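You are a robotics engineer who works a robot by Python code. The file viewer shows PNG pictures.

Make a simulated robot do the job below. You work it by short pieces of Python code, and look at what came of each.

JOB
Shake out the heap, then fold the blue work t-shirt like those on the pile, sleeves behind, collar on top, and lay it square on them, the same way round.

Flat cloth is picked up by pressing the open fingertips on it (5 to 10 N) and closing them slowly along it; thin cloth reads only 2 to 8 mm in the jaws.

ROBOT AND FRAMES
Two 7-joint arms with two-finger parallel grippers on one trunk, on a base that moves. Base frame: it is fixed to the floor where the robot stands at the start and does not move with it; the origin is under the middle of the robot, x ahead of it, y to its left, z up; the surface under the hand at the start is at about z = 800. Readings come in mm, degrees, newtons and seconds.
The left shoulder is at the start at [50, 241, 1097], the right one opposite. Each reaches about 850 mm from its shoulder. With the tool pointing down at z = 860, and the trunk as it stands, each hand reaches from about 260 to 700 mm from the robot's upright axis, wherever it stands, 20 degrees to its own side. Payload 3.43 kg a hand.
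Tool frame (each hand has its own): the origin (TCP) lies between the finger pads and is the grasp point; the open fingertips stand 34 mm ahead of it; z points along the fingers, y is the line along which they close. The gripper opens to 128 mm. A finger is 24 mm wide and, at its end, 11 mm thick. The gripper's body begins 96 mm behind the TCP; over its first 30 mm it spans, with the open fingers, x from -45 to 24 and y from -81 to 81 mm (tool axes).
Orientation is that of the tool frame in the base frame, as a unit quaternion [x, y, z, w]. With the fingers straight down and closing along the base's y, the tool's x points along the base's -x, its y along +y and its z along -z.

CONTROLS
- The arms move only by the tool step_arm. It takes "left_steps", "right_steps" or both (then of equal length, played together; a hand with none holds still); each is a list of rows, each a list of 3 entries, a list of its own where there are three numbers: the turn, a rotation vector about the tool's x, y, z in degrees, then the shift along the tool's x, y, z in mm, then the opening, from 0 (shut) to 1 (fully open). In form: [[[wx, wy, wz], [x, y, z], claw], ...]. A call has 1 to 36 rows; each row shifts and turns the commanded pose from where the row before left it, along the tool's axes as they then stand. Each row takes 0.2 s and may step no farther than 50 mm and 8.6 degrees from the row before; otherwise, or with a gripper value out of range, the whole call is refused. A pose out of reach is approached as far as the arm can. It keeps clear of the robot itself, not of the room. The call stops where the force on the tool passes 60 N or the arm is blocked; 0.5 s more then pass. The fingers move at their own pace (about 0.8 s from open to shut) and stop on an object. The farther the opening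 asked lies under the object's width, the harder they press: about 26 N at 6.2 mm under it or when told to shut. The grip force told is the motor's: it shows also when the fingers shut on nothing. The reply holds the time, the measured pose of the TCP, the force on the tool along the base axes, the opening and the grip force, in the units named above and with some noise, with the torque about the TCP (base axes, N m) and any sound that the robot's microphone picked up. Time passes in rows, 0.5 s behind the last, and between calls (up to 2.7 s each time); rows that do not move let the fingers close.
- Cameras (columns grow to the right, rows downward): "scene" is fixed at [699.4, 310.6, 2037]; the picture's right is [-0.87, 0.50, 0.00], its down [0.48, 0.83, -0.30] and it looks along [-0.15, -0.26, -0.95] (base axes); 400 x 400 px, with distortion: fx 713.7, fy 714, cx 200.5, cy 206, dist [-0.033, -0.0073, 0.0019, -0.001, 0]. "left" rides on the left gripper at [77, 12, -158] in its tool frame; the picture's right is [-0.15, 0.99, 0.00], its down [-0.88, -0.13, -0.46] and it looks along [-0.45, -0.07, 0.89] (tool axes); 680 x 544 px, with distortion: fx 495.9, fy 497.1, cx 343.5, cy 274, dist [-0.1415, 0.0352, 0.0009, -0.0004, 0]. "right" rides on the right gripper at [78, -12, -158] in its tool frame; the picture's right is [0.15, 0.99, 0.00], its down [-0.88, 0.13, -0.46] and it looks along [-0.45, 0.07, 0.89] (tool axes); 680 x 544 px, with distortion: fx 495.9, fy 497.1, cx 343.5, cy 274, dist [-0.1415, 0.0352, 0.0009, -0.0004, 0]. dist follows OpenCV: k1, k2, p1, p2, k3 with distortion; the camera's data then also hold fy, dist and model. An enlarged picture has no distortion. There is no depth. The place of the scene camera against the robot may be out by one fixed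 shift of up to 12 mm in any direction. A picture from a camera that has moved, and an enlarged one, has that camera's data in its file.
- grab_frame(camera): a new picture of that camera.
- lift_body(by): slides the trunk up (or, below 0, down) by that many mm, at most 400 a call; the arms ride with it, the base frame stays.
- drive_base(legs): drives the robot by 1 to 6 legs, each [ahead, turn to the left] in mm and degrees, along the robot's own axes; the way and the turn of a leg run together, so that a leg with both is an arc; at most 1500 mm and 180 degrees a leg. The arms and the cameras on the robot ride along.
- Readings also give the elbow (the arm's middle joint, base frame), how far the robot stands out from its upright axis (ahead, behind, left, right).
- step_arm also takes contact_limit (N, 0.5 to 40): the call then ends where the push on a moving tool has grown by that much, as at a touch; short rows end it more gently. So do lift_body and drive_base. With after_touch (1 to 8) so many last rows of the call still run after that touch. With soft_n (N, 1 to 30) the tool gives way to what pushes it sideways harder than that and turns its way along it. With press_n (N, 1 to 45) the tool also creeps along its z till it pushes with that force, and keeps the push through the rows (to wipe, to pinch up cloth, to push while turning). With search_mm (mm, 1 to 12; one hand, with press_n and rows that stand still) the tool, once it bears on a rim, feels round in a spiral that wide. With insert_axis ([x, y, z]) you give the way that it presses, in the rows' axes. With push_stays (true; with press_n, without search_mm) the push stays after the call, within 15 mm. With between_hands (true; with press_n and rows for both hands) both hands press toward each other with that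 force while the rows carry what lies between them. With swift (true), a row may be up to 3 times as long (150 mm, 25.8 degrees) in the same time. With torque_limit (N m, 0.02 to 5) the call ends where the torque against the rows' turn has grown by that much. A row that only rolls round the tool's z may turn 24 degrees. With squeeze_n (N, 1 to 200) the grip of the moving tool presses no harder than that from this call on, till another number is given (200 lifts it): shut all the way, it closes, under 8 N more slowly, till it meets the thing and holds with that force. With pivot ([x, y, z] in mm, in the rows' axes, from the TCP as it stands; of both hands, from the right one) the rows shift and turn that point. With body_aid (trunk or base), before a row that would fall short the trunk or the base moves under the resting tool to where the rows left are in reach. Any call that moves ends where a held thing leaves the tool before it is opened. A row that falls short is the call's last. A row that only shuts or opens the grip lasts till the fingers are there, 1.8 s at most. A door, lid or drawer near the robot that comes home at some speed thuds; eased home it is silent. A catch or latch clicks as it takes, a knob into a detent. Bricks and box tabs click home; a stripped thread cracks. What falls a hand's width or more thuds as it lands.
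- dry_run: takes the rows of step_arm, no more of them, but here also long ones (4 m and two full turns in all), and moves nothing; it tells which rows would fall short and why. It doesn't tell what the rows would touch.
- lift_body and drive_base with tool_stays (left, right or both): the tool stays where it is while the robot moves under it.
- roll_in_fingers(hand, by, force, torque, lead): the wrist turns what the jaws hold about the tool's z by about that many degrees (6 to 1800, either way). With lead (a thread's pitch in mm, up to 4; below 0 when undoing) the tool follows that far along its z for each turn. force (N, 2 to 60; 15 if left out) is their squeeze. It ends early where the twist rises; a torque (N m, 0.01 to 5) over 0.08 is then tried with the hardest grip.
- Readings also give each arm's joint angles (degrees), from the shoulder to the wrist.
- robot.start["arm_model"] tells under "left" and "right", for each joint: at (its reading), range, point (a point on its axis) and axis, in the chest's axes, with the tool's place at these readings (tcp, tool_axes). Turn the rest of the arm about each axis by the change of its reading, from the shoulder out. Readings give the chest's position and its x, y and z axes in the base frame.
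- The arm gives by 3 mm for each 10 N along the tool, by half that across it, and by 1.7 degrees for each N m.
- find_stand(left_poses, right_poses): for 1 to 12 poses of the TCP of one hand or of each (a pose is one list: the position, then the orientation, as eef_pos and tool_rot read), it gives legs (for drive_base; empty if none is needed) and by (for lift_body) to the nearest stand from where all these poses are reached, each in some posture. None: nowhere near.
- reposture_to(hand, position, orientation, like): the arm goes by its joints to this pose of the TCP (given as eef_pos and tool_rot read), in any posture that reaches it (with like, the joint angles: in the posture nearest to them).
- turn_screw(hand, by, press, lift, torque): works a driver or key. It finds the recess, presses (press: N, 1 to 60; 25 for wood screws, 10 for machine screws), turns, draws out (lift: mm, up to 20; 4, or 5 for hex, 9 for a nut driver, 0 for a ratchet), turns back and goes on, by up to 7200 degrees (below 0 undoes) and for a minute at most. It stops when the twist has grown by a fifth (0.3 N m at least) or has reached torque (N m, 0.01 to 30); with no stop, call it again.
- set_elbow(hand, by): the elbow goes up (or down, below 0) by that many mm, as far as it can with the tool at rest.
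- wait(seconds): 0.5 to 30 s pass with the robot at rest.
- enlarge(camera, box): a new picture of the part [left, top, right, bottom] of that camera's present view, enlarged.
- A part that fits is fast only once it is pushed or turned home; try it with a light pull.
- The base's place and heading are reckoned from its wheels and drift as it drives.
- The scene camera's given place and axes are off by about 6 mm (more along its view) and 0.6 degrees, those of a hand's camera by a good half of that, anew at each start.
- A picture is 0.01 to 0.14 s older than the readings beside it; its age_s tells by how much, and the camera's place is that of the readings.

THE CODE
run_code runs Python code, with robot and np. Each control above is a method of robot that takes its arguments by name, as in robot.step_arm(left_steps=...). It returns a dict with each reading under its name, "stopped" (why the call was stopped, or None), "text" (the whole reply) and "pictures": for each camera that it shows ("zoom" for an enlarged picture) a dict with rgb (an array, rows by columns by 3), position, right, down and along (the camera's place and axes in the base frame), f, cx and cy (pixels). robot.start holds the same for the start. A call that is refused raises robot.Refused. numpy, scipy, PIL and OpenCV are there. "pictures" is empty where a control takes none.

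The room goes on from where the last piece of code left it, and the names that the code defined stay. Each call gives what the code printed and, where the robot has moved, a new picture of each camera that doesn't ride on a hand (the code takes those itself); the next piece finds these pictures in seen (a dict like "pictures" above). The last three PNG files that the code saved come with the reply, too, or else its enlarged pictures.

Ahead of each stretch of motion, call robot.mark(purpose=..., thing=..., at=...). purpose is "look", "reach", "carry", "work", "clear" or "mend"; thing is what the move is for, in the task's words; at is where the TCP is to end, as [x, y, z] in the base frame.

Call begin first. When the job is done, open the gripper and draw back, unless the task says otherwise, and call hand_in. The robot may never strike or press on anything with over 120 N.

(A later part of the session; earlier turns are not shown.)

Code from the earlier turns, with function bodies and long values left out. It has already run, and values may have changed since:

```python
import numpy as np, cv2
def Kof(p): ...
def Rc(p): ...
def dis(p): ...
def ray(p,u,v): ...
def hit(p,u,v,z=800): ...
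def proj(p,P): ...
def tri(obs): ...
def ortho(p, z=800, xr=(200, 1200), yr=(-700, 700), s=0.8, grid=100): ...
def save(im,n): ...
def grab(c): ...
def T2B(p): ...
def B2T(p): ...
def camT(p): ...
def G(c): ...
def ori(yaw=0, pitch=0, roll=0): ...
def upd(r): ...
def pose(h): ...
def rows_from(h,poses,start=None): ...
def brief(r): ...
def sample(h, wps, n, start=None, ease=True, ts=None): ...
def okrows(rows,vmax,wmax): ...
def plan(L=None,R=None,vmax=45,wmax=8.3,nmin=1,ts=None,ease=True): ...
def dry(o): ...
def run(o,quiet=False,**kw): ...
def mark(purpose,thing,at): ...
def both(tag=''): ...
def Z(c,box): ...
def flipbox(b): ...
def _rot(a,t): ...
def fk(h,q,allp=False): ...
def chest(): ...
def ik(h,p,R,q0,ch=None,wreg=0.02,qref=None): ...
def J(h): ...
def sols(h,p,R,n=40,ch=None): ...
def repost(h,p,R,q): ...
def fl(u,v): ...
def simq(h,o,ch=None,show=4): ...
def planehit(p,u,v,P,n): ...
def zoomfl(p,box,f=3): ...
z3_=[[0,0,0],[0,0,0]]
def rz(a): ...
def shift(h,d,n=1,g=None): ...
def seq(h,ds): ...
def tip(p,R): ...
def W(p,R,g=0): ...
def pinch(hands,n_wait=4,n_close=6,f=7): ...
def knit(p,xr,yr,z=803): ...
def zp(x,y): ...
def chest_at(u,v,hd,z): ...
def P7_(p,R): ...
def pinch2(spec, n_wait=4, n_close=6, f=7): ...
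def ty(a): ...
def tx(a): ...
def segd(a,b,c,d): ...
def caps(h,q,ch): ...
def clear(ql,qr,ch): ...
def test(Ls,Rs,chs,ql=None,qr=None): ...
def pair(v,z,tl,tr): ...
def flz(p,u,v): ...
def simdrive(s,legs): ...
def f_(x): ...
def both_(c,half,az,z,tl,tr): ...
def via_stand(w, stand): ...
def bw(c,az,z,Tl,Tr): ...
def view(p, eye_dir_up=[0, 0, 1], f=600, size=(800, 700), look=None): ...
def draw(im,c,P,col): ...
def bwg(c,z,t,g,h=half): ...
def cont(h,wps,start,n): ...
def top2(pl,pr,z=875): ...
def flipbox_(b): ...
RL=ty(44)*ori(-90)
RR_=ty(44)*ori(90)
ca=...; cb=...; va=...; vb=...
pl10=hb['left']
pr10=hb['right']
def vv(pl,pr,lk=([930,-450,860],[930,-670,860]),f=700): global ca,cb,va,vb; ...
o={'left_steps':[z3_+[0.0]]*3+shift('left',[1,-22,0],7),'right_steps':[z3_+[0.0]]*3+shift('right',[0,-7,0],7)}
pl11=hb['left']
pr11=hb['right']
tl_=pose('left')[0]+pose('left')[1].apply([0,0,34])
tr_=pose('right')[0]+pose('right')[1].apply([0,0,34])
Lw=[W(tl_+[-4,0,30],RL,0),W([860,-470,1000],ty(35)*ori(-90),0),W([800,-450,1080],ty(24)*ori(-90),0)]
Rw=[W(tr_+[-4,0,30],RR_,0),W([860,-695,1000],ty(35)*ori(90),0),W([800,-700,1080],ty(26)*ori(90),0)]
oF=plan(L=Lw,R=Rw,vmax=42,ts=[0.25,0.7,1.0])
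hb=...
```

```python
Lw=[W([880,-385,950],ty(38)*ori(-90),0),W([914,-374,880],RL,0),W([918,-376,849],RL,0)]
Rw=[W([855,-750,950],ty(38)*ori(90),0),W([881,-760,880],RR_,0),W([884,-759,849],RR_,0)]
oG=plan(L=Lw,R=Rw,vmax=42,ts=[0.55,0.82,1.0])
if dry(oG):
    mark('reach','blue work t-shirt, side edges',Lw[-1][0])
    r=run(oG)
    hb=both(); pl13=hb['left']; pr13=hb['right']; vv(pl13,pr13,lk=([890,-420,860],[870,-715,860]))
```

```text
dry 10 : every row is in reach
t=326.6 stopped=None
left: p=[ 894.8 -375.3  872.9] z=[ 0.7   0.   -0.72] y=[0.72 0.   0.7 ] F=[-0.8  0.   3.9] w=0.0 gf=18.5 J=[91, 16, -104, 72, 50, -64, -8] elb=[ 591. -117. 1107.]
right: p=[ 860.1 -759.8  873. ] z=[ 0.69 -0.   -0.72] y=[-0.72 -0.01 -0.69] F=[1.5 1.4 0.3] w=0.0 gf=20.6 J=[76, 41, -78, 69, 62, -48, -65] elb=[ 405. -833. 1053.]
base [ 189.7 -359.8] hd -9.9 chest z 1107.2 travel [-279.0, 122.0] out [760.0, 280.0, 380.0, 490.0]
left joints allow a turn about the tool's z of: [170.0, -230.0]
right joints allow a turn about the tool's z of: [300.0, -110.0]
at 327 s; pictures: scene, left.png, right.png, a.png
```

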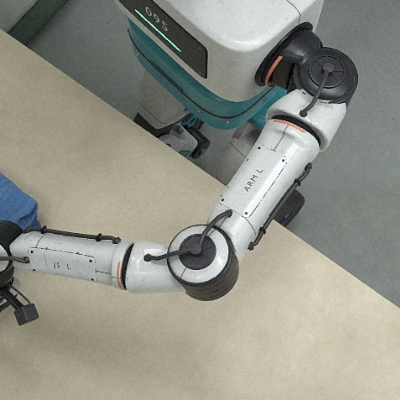

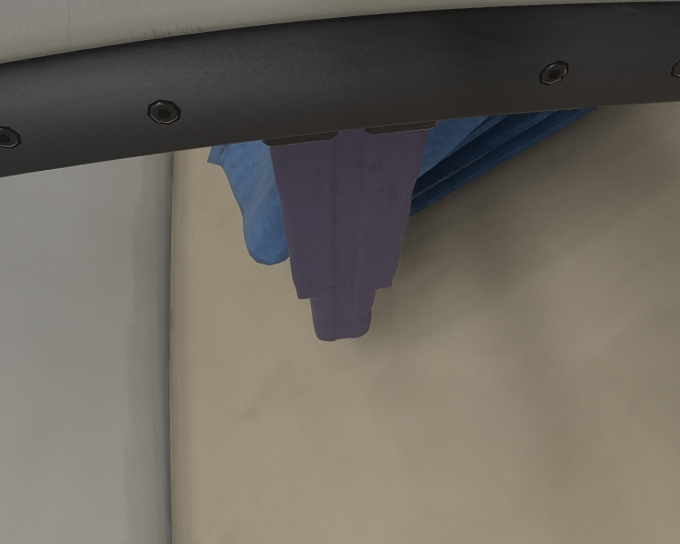

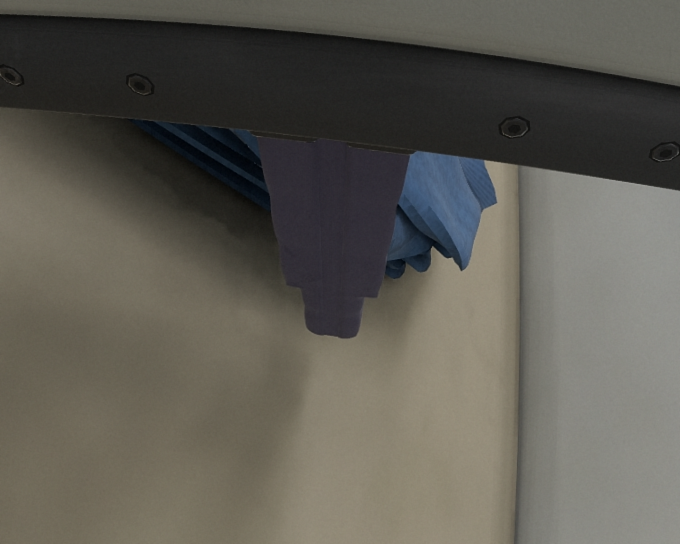

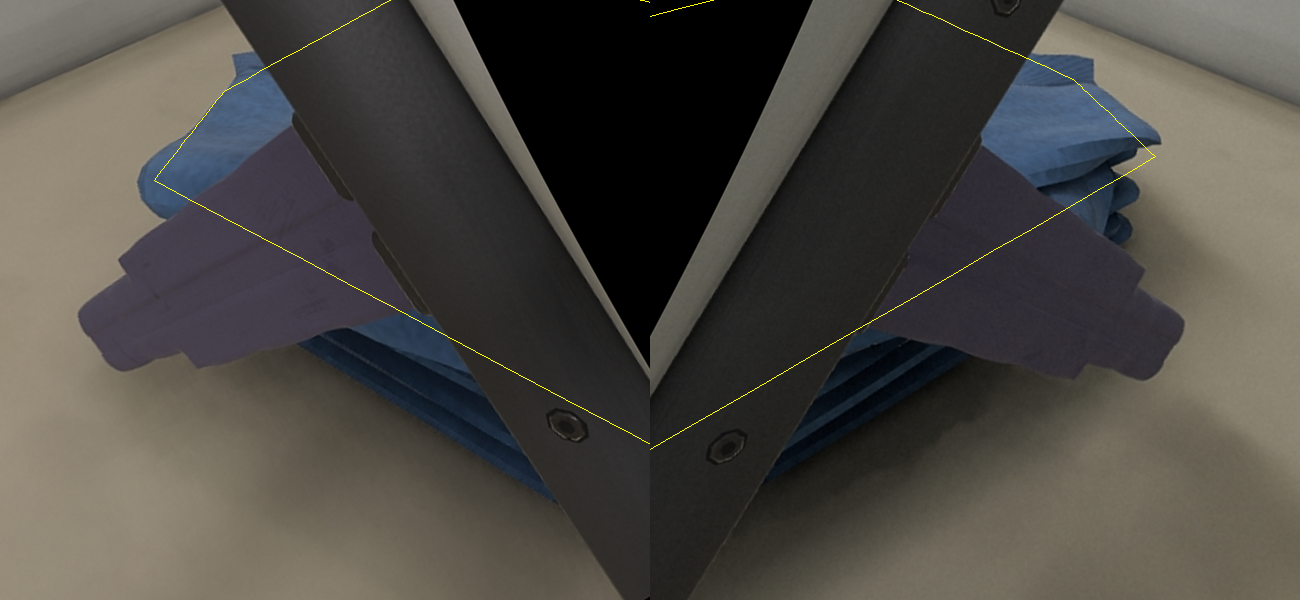

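```python
Lw=[W([922,-403,856],RL,0),W([922,-424,868],RL,0)]
Rw=[W([882,-728,856],RR_,0),W([880,-707,868],RR_,0)]
oH=plan(L=Lw,R=Rw,vmax=8,ts=[0.55,1.0])
mark('work','blue work t-shirt, side edges',Lw[-1][0])
r=run(oH,contact_limit=12)
hb=both(); pl14=hb['left']; pr14=hb['right']; vv(pl14,pr14,lk=([890,-420,860],[870,-715,860]))
```

```text
t=329.4 stopped=None
left: p=[ 898.3 -424.8  892.8] z=[ 0.7   0.   -0.72] y=[ 0.72 -0.    0.7 ] F=[-1.1  1.3  2.8] w=0.0 gf=18.4 J=[92, 7, -103, 62, 54, -65, -12] elb=[ 589. -168. 1114.]
right: p=[ 856.3 -707.   893.9] z=[ 0.7   0.   -0.72] y=[-0.72  0.   -0.7 ] F=[ 3.3 -2.4  0.6] w=0.0 gf=20.2 J=[78, 38, -79, 76, 57, -52, -55] elb=[ 416. -825. 1061.]
base [ 189.7 -359.8] hd -9.9 chest z 1108.4 travel [-279.0, 122.0] out [750.0, 280.0, 330.0, 490.0]
left joints allow a turn about the tool's z of: [170.0, -220.0]
right joints allow a turn about the tool's z of: [290.0, -120.0]
at 330 s; pictures: scene, left.png, right.png, a.png
```

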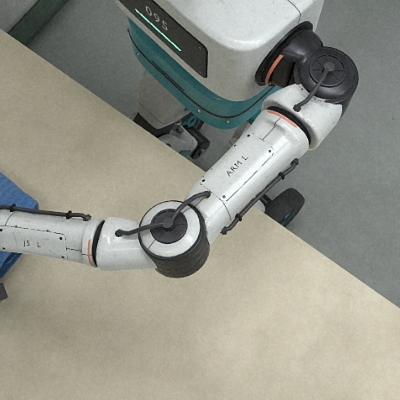

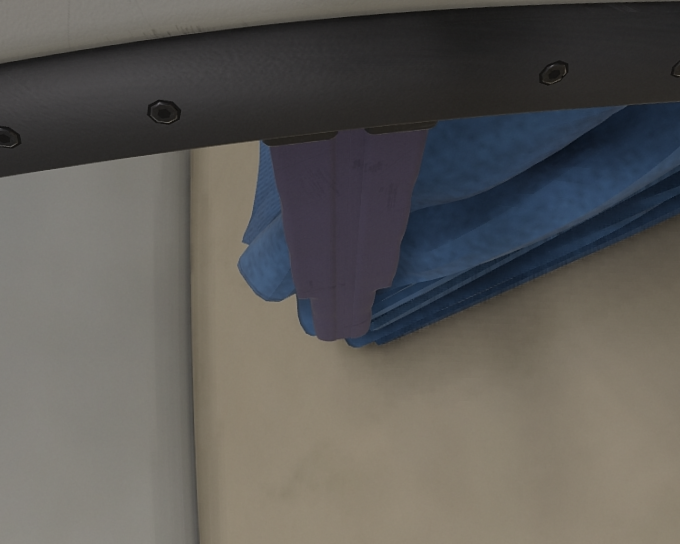

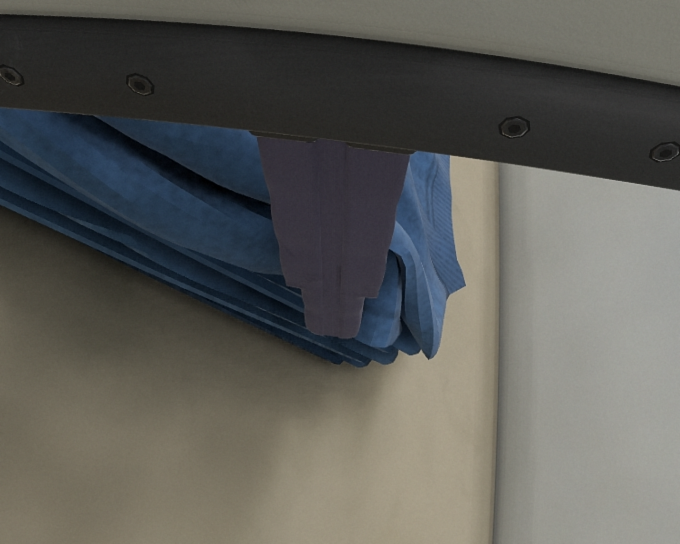

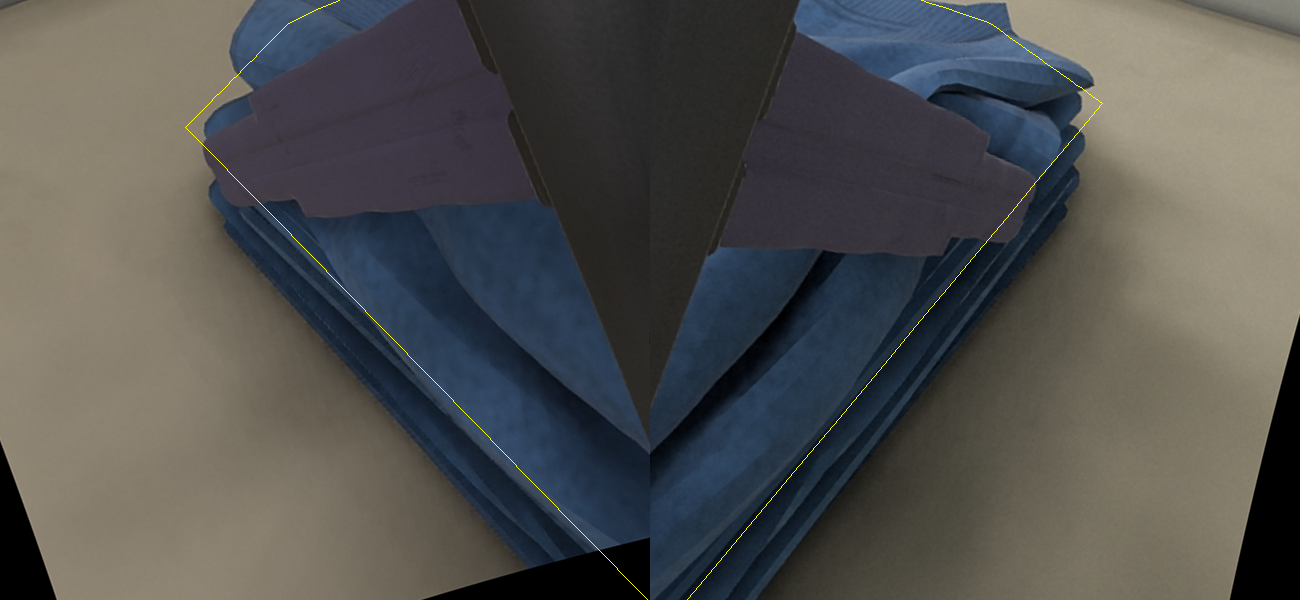

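```python
Lw=[W([918,-392,878],RL,0),W([870,-385,970],ty(36)*ori(-90),0.3),W([770,-440,1110],ty(22)*ori(-90),1.0)]
Rw=[W([877,-738,878],RR_,0),W([845,-745,970],ty(36)*ori(90),0.3),W([770,-700,1110],ty(24)*ori(90),1.0)]
oI=plan(L=Lw,R=Rw,vmax=42,ts=[0.28,0.62,1.0])
if dry(oI):
    mark('clear','blue work t-shirt',Lw[-1][0])
    r=run(oI)
    hb=both(); pl15=hb['left']; pr15=hb['right']; save(top2(pl15,pr15,z=868),'o.png')
```

```text
dry 12 : every row is in reach
t=335.7 stopped=None
left: p=[ 758.3 -440.2 1141.6] z=[ 0.37  0.   -0.93] y=[ 0.93 -0.    0.37] F=[-2.   0.2  2.6] w=128.0 gf=0.0 J=[117, 2, -83, 56, 88, -102, -28] elb=[ 551. -188. 1249.]
right: p=[ 756.5 -699.7 1140.9] z=[ 0.4  -0.   -0.91] y=[-0.91 -0.   -0.4 ] F=[ 1.8 -0.3 -0.7] w=128.0 gf=0.1 J=[108, 32, -72, 66, 83, -100, -67] elb=[ 425. -799. 1199.]
base [ 189.8 -359.8] hd -9.9 chest z 1107.5 travel [-279.0, 122.0] out [700.0, 280.0, 300.0, 460.0]
left joints allow a turn about the tool's z of: [140.0, -200.0]
right joints allow a turn about the tool's z of: [240.0, -100.0]
at 336 s; pictures: scene, left.png, right.png, o.png
```

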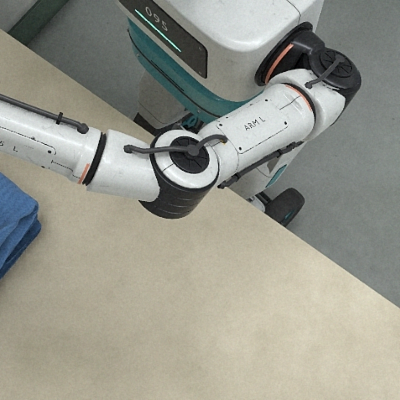

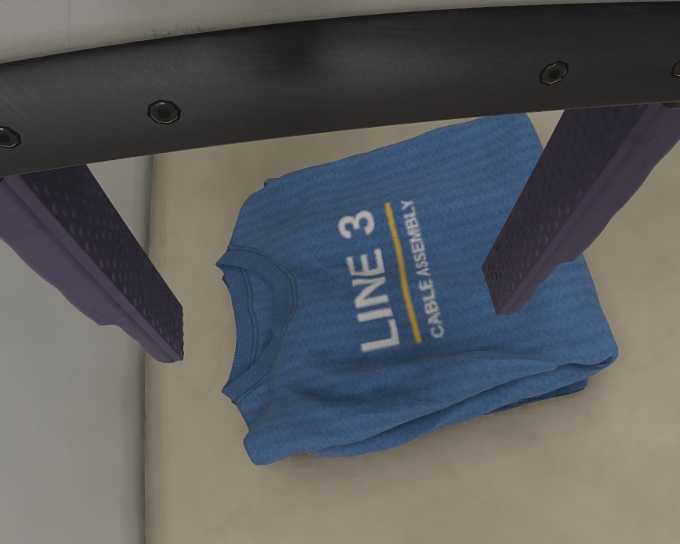

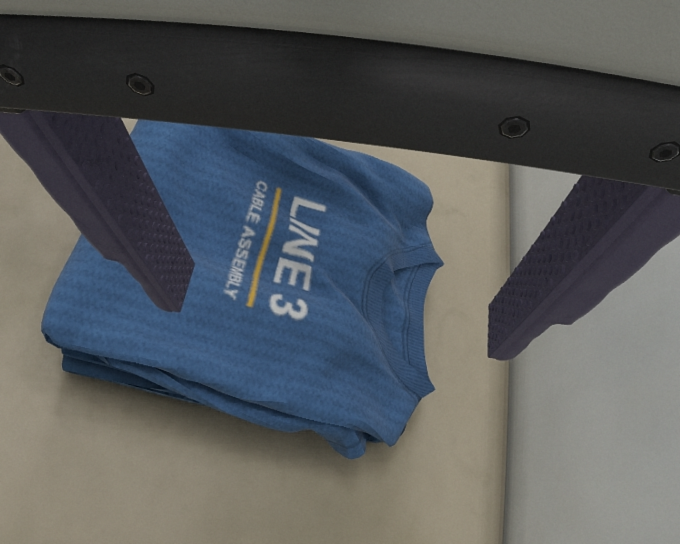

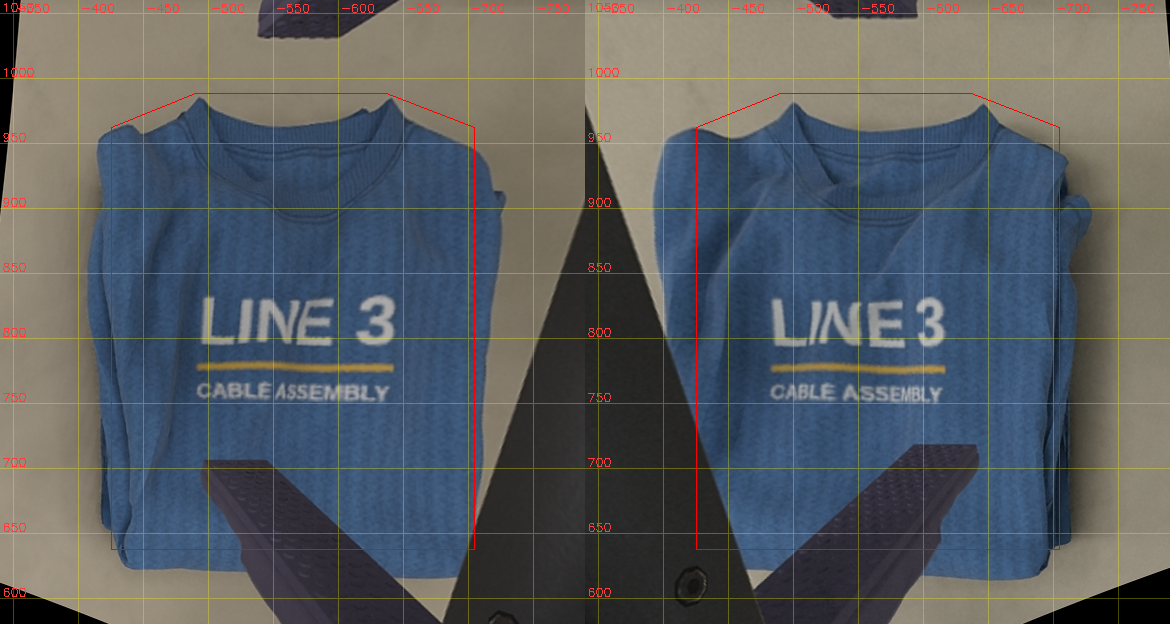

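```python
zl=Z('left',flipbox_([200,280,460,490])); zr=Z('right',flipbox_([230,320,450,490]))
save(np.hstack([zl['rgb'][::-1,::-1],zr['rgb'][::-1,::-1]]),'a.png')
print('L top-left',tri([(pl15,*fl(361,351)),(pr15,*fl(326,206))]))
print('line ends',tri([(pl15,*fl(418,343)),(pr15,*fl(277,187))]),tri([(pl15,*fl(387,203)),(pr15,*fl(250,307))]))
print('collar tips',tri([(pl15,*fl(221,391)),(pr15,*fl(443,263))]),tri([(pl15,*fl(215,264)),(pr15,*fl(435,389))]))
print('right corner',tri([(pl15,*fl(268,180)),(pr15,*fl(360,457))]))
print('left shoulder',tri([(pl15,*fl(245,441)),(pr15,*fl(433,204))]))
# plane sweep
zs_=np.arange(850,930,3); 
def gray(p,z): 
    g=ortho(p,z=z,xr=(600,1000),yr=(-740,-390),s=1.0,grid=0).astype(np.float32).mean(2); return g-cv2.GaussianBlur(g,(0,0),4)
sc=[]
for z in zs_:
    a,b=gray(pl15,z),gray(pr15,z); k=lambda x: cv2.GaussianBlur(x,(0,0),9)
    sc.append(k(a*b)/np.sqrt(k(a*a)*k(b*b)+1e-3))
sc=np.array(sc); Hm=zs_[sc.argmax(0)]; cf=sc.max(0)
for i in range(40,400,30): print(1000-i,' '.join(f'{Hm[i,j]:4d}' if cf[i,j]>0.45 else '   .' for j in range(30,340,22)))
print('    ',' '.join(f'{-390-j:4d}' for j in range(30,340,22)))
```

```text
L top-left (array([ 827.49, -492.96,  881.72]), [np.float64(0.8796768864851704), np.float64(0.8796768864851071)])
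line ends (array([ 775.52, -488.22,  876.13]), [np.float64(2.0585368394583794), np.float64(2.0585368394585393)]) (array([ 773.3 , -626.15,  891.58]), [np.float64(0.035180995319542774), np.float64(0.035180995319622134)])
collar tips (array([ 987.23, -495.05,  861.64]), [np.float64(1.9448081352197915), np.float64(1.9448081352197493)]) (array([ 987.08, -643.9 ,  861.26]), [np.float64(1.5144387110557604), np.float64(1.5144387110561546)])
right corner (array([ 906.79, -726.49,  867.89]), [np.float64(0.36196234961893137), np.float64(0.36196234961914)])
left shoulder (array([ 953.95, -436.8 ,  881.52]), [np.float64(0.1428245591085359), np.float64(0.1428245591083095)])
960  877    .  853    .  868  874    .    .    .    .    .  868  871  871    .
930    .    .    .    .    .    .    .    .    .    .    .    .    .    .    .
900    .    .    .    .    .    .    .    .    .    .    .    .    .    .    .
870    .    .    .    .    .    .    .    .    .    .    .    .    .    .    .
840    .    .    .  880  880  880  886    .  853    .    .    .    .    .    .
810  895    .    .  880  907    .  862  877    .  892  895    .    .  880    .
780    .    .  898  877  862  871  880  877  853  892  892    .    .  877    .
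750    .    .    .  877    .  919  919    .    .  892    .    .    .    .    .
720    .    .    .    .    .    .    .    .    .    .    .    .    .    .    .
690    .    .    .    .    .    .    .    .    .    .    .    .    .    .    .
660    .    .    .    .    .    .    .    .    .    .    .    .    .    .    .
630    .    .    .    .    .    .    .    .    .    .  910    .    .    .    .
     -420 -442 -464 -486 -508 -530 -552 -574 -596 -618 -640 -662 -684 -706 -728
at 336 s; pictures: a.png
```

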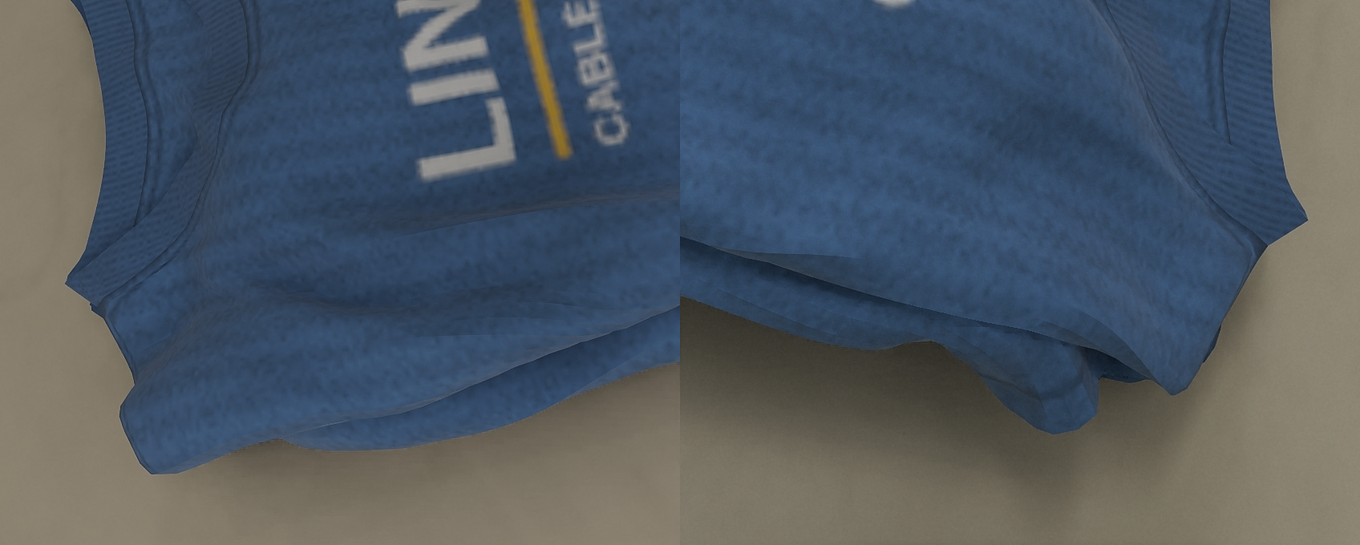

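```python
def tiles(cam,boxes): return [Z(cam,flipbox_(b)) for b in boxes]
def mk(x0,x1,y0,y1,nx,ny): 
    w=(x1-x0)/nx; h=(y1-y0)/ny
    return [[int(x0+i*w-8),int(y0+j*h-8),int(min(680,x0+(i+1)*w+8)),int(y0+(j+1)*h+8)] for i in range(nx) for j in range(ny)]
def hmap(boxL,boxR):
    TL=tiles('left',mk(*boxL,3,3)); TR=tiles('right',mk(*boxR,3,3))
    s=2.0; xr=(600,1000); yr=(-740,-390)
    def mos(T,z):
        acc=0;wt=0
        for t in T:
            if 'g' not in t:
                g=t['rgb'].astype(np.float32); m=(g[...,2]>g[...,0]*1.3)|(g.mean(2)>130)
                gg=g.mean(2); gg=cv2.GaussianBlur(gg,(0,0),1.5)-cv2.GaussianBlur(gg,(0,0),9)
                t['g']=np.dstack([gg*m,m.astype(np.float32),m*0]).astype(np.float32)
            o=ortho({**t,'rgb':t['g']},z=z,xr=xr,yr=yr,s=s,grid=0); acc=acc+o[...,0]; wt=wt+o[...,1]
        return acc/np.maximum(wt,0.5)
    zs_=np.arange(848,925,1.0); sc=[]
    k=lambda x: cv2.GaussianBlur(x,(0,0),11)
    for z in zs_:
        a,b=mos(TL,z),mos(TR,z); sc.append(k(a*b)/np.sqrt(k(a*a)*k(b*b)+1e-3))
    sc=np.array(sc); Hm=zs_[sc.argmax(0)]; cf=sc.max(0)
    for i in range(30,390,20): print(1000-i,' '.join(f'{Hm[2*i,2*j]:4.0f}' if cf[2*i,2*j]>0.4 else '   .' for j in range(24,340,16)))
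    print('   ',' '.join(f'{-390-j:4d}' for j in range(24,340,16)))
hmap((210,620,110,470),(40,450,120,460))
```

```text
970    .    .    .  851  852    .    .  875    .    .    .    .    .    .    .  866  871    .    .    .
950  877    .    .    .    .    .    .  877  883    .    .    .  865    .    .  868  873  874  874  871
930    .    .  900    .    .    .    .    .    .    .    .    .    .    .    .    .    .    .    .    .
910    .    .    .    .    .    .    .    .    .    .    .    .    .    .    .    .    .    .    .    .
890    .    .    .    .    .    .    .    .    .    .    .    .    .    .    .    .    .    .    .    .
870    .    .    .    .    .    .    .    .    .    .    .    .    .    .    .  918    .    .    .    .
850    .    .    .    .    .    .    .    .    .    .    .    .  854    .    .    .  856    .    .    .
830    .    .  859    .    .  849  849  868  849    .  854    .  889    .    .    .    .    .  883    .
810    .    .    .    .  920  879  907  892  848    .    .    .    .  894  895    .    .    .  881    .
790    .    .    .  896    .    .  848  872  912    .  908    .  849  893    .    .  920    .  880    .
770  875    .    .    .    .    .  870    .    .  921    .    .    .    .    .    .    .    .  881    .
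750    .    .    .  861    .    .    .    .    .    .    .    .    .  892    .    .    .    .  882    .
730    .    .    .    .    .    .    .    .    .    .    .    .    .    .    .    .    .    .    .  868
710    .    .    .    .    .    .    .    .    .    .  908    .    .    .    .    .    .    .    .    .
690    .    .    .    .  916    .    .    .    .    .    .    .    .    .    .    .    .    .    .    .
670    .    .    .    .    .  923    .    .    .    .    .    .    .    .    .    .    .    .    .    .
650    .    .    .    .    .    .    .    .    .    .    .    .    .    .    .    .    .    .    .    .
630    .    .    .    .    .    .    .    .    .    .    .    .    .    .  909    .    .    .    .    .
    -414 -430 -446 -462 -478 -494 -510 -526 -542 -558 -574 -590 -606 -622 -638 -654 -670 -686 -702 -718
at 336 s; pictures: 521_zoom.png, 522_zoom.png, 523_zoom.png
```

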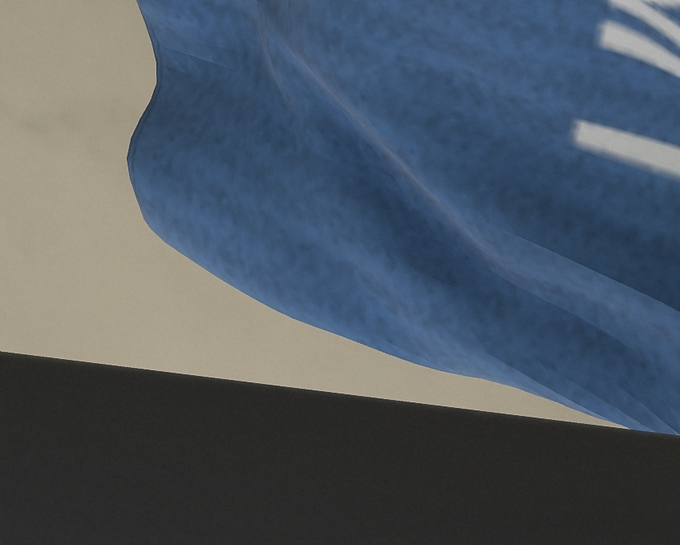

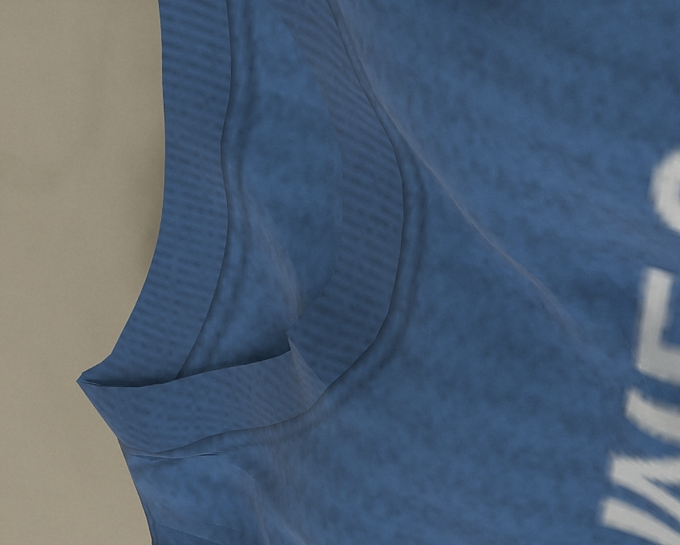

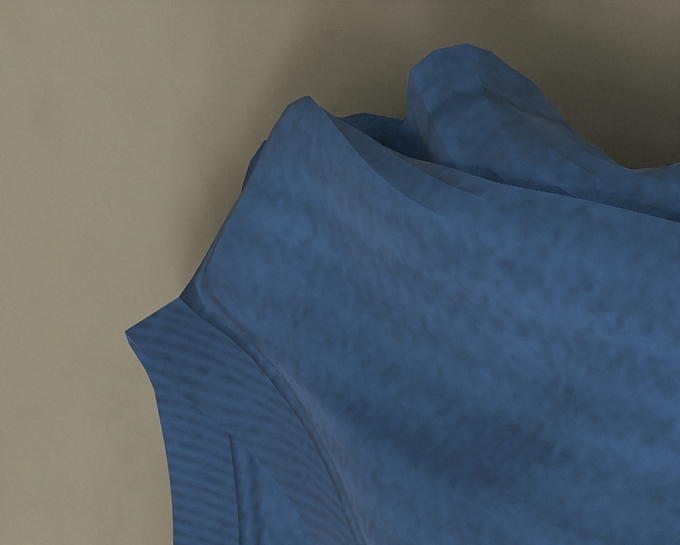

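```python
Lw=[W([815,-385,960],ty(36)*ori(-90),0.1),W([843,-378,882],RL,0),W([846,-381,850],RL,0)]
Rw=[W([870,-745,960],ty(38)*ori(90),0.1),W([908,-755,882],RR_,0),W([911,-752,850],RR_,0)]
oG=plan(L=Lw,R=Rw,vmax=42,ts=[0.55,0.82,1.0])
if dry(oG):
    mark('reach','blue work t-shirt, side edges',Lw[-1][0])
    r=run(oG,quiet=True); print(r['stopped'],r['left_gripper_width'],r['right_gripper_width'])
    if not r['stopped']:
        Lw=[W([844,-404,856],RL,0),W([841,-425,868],RL,0)]
        Rw=[W([908,-728,856],RR_,0),W([903,-707,868],RR_,0)]
        mark('work','blue work t-shirt, side edges',Lw[-1][0])
        r=run(plan(L=Lw,R=Rw,vmax=8,ts=[0.55,1.0]),contact_limit=12)
    hb=both(); vv(hb['left'],hb['right'],lk=([830,-420,860],[890,-715,860]))
```

```text
dry 10 : every row is in reach
None 0.0 0.0
t=340.7 stopped=None
left: p=[ 817.2 -424.9  892.9] z=[ 0.69 -0.01 -0.72] y=[0.72 0.   0.69] F=[-0.5  0.3  1.9] w=0.0 gf=20.6 J=[94, 13, -104, 85, 50, -75, 3] elb=[ 590. -137. 1127.]
right: p=[ 879.4 -707.7  892.7] z=[ 0.7  -0.   -0.72] y=[-0.72  0.   -0.7 ] F=[ 2.   0.4 -2.1] w=0.0 gf=20.0 J=[79, 34, -79, 68, 59, -51, -59] elb=[ 432. -808. 1061.]
base [ 189.7 -359.8] hd -9.9 chest z 1107.7 travel [-279.0, 122.0] out [770.0, 280.0, 350.0, 470.0]
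left joints allow a turn about the tool's z of: [190.0, -230.0]
right joints allow a turn about the tool's z of: [290.0, -120.0]
at 341 s; pictures: scene, left.png, right.png, a.png
```

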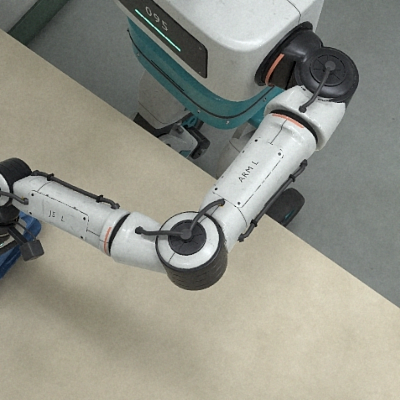

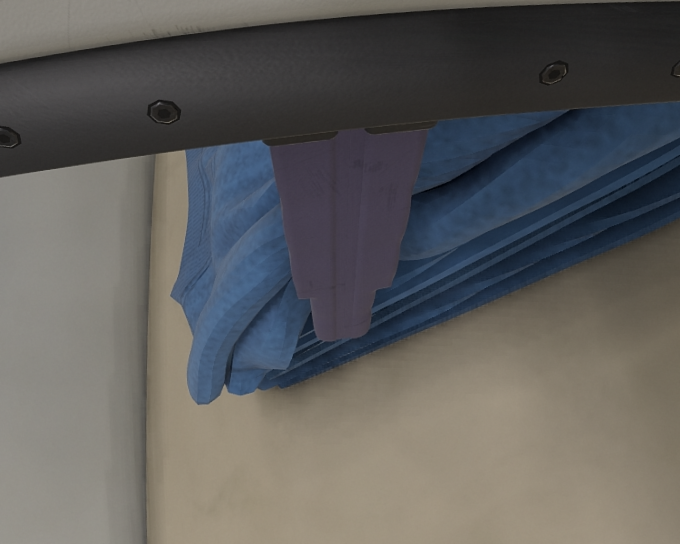

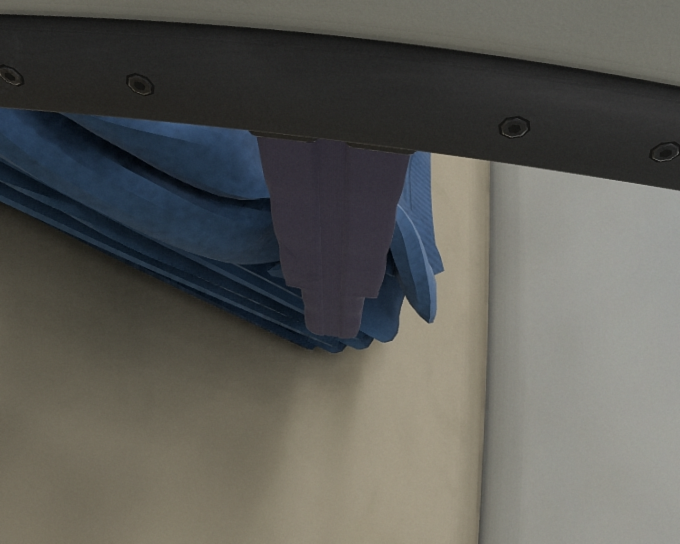

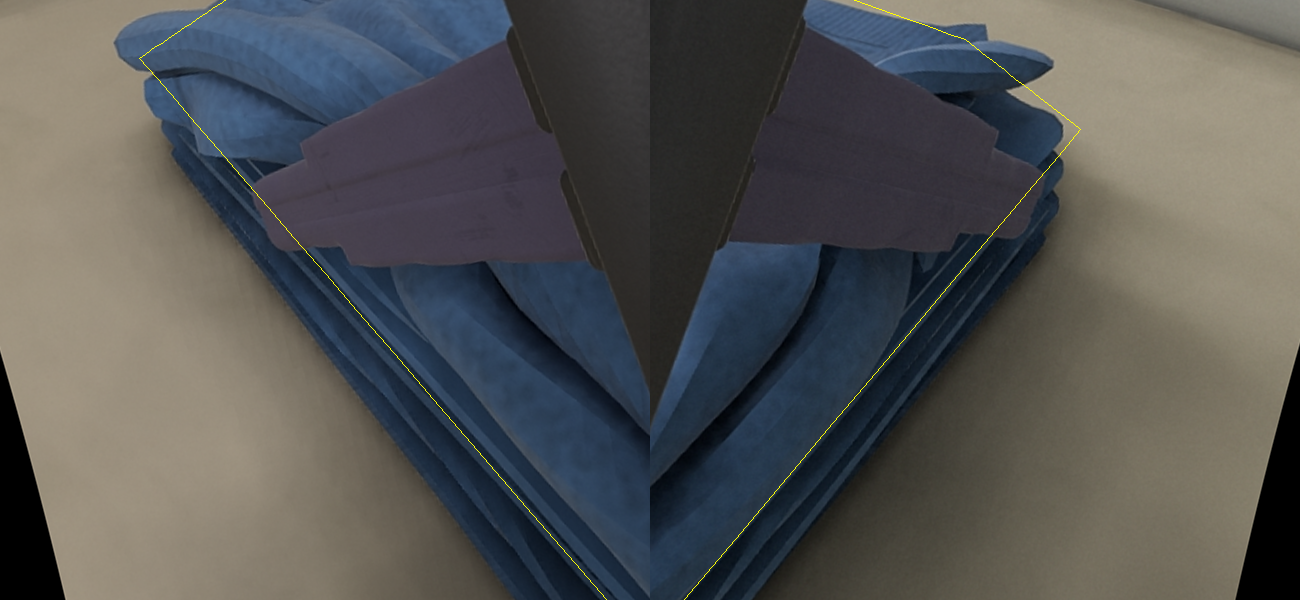

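```python
Lw=[W([838,-393,878],RL,0),W([810,-385,970],ty(36)*ori(-90),0.3),W([760,-440,1110],ty(22)*ori(-90),1.0)]
Rw=[W([900,-738,878],RR_,0),W([860,-745,970],ty(36)*ori(90),0.3),W([760,-700,1110],ty(24)*ori(90),1.0)]
oI=plan(L=Lw,R=Rw,vmax=42,ts=[0.28,0.62,1.0])
if dry(oI):
    mark('clear','blue work t-shirt',Lw[-1][0])
    r=run(oI)
    hb=both(); pl16=hb['left']; pr16=hb['right']; save(top2(pl16,pr16,z=868),'o.png')
```

```text
dry 12 : every row is in reach
t=343.9 stopped=None
left: p=[ 747.1 -440.1 1141.6] z=[ 0.37  0.   -0.93] y=[ 0.93 -0.01  0.37] F=[-2.2  0.3  1. ] w=128.0 gf=0.0 J=[118, 3, -85, 59, 90, -101, -25] elb=[ 550. -181. 1254.]
right: p=[ 745.2 -699.9 1140.8] z=[ 0.41  0.   -0.91] y=[-0.91 -0.   -0.41] F=[ 1.9 -0.9  0.5] w=128.0 gf=0.2 J=[108, 35, -71, 70, 84, -100, -65] elb=[ 418. -808. 1195.]
base [ 189.7 -359.8] hd -9.9 chest z 1106.8 travel [-279.0, 122.0] out [690.0, 280.0, 300.0, 470.0]
left joints allow a turn about the tool's z of: [140.0, -190.0]
right joints allow a turn about the tool's z of: [240.0, -100.0]
at 344 s; pictures: scene, left.png, right.png, o.png
```

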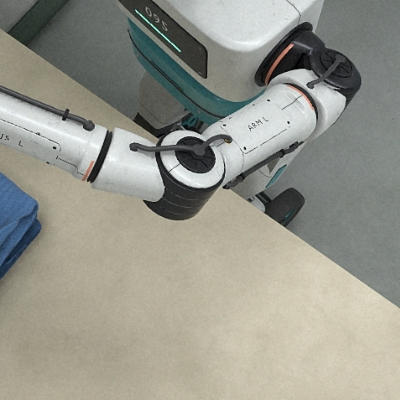

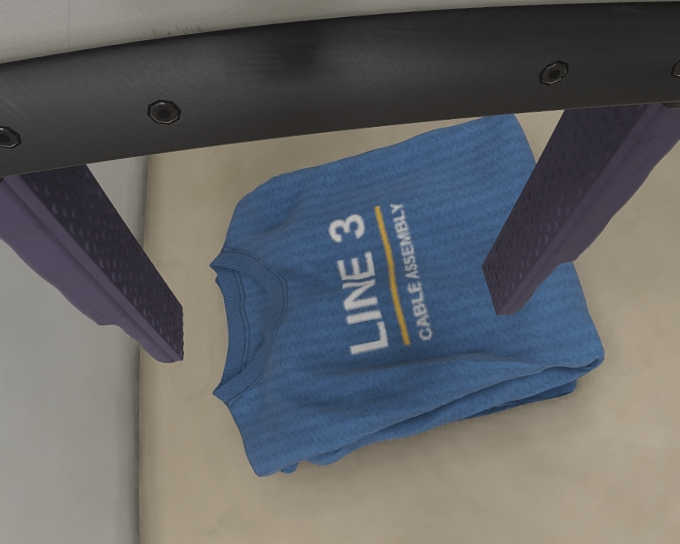

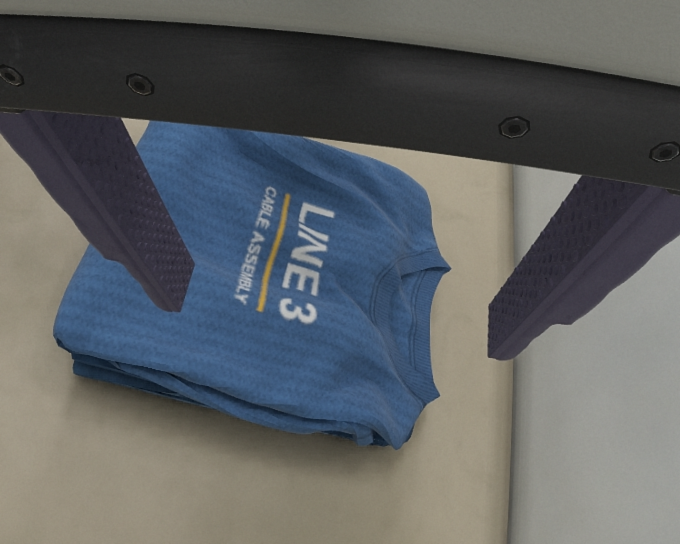

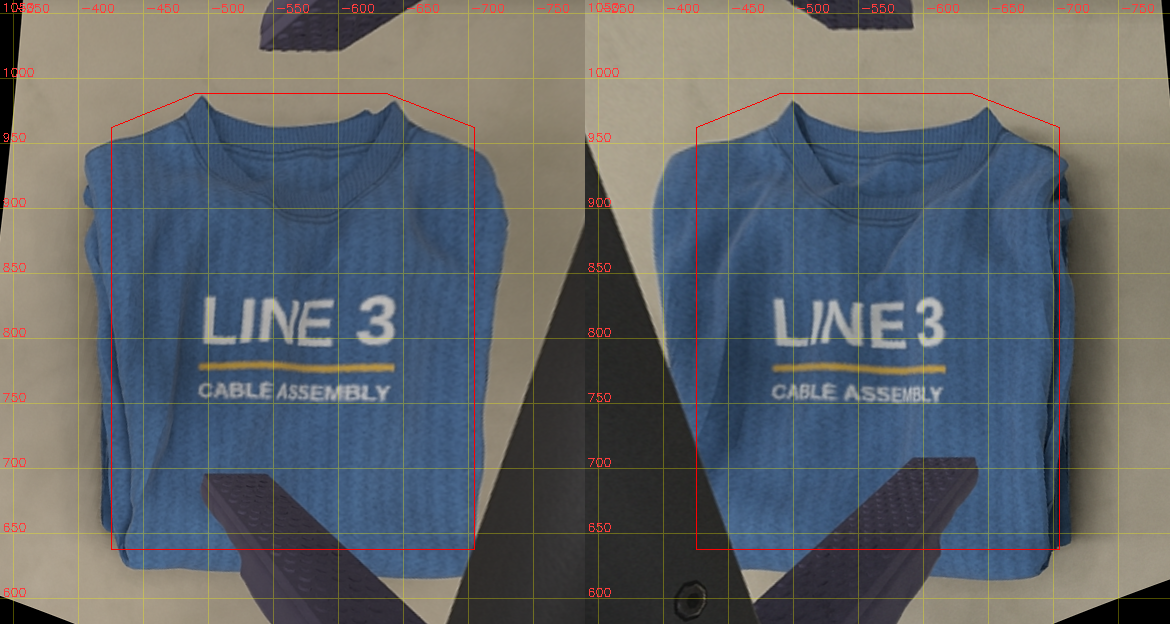

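Request:
hand_in()

```text
Handed in.
```

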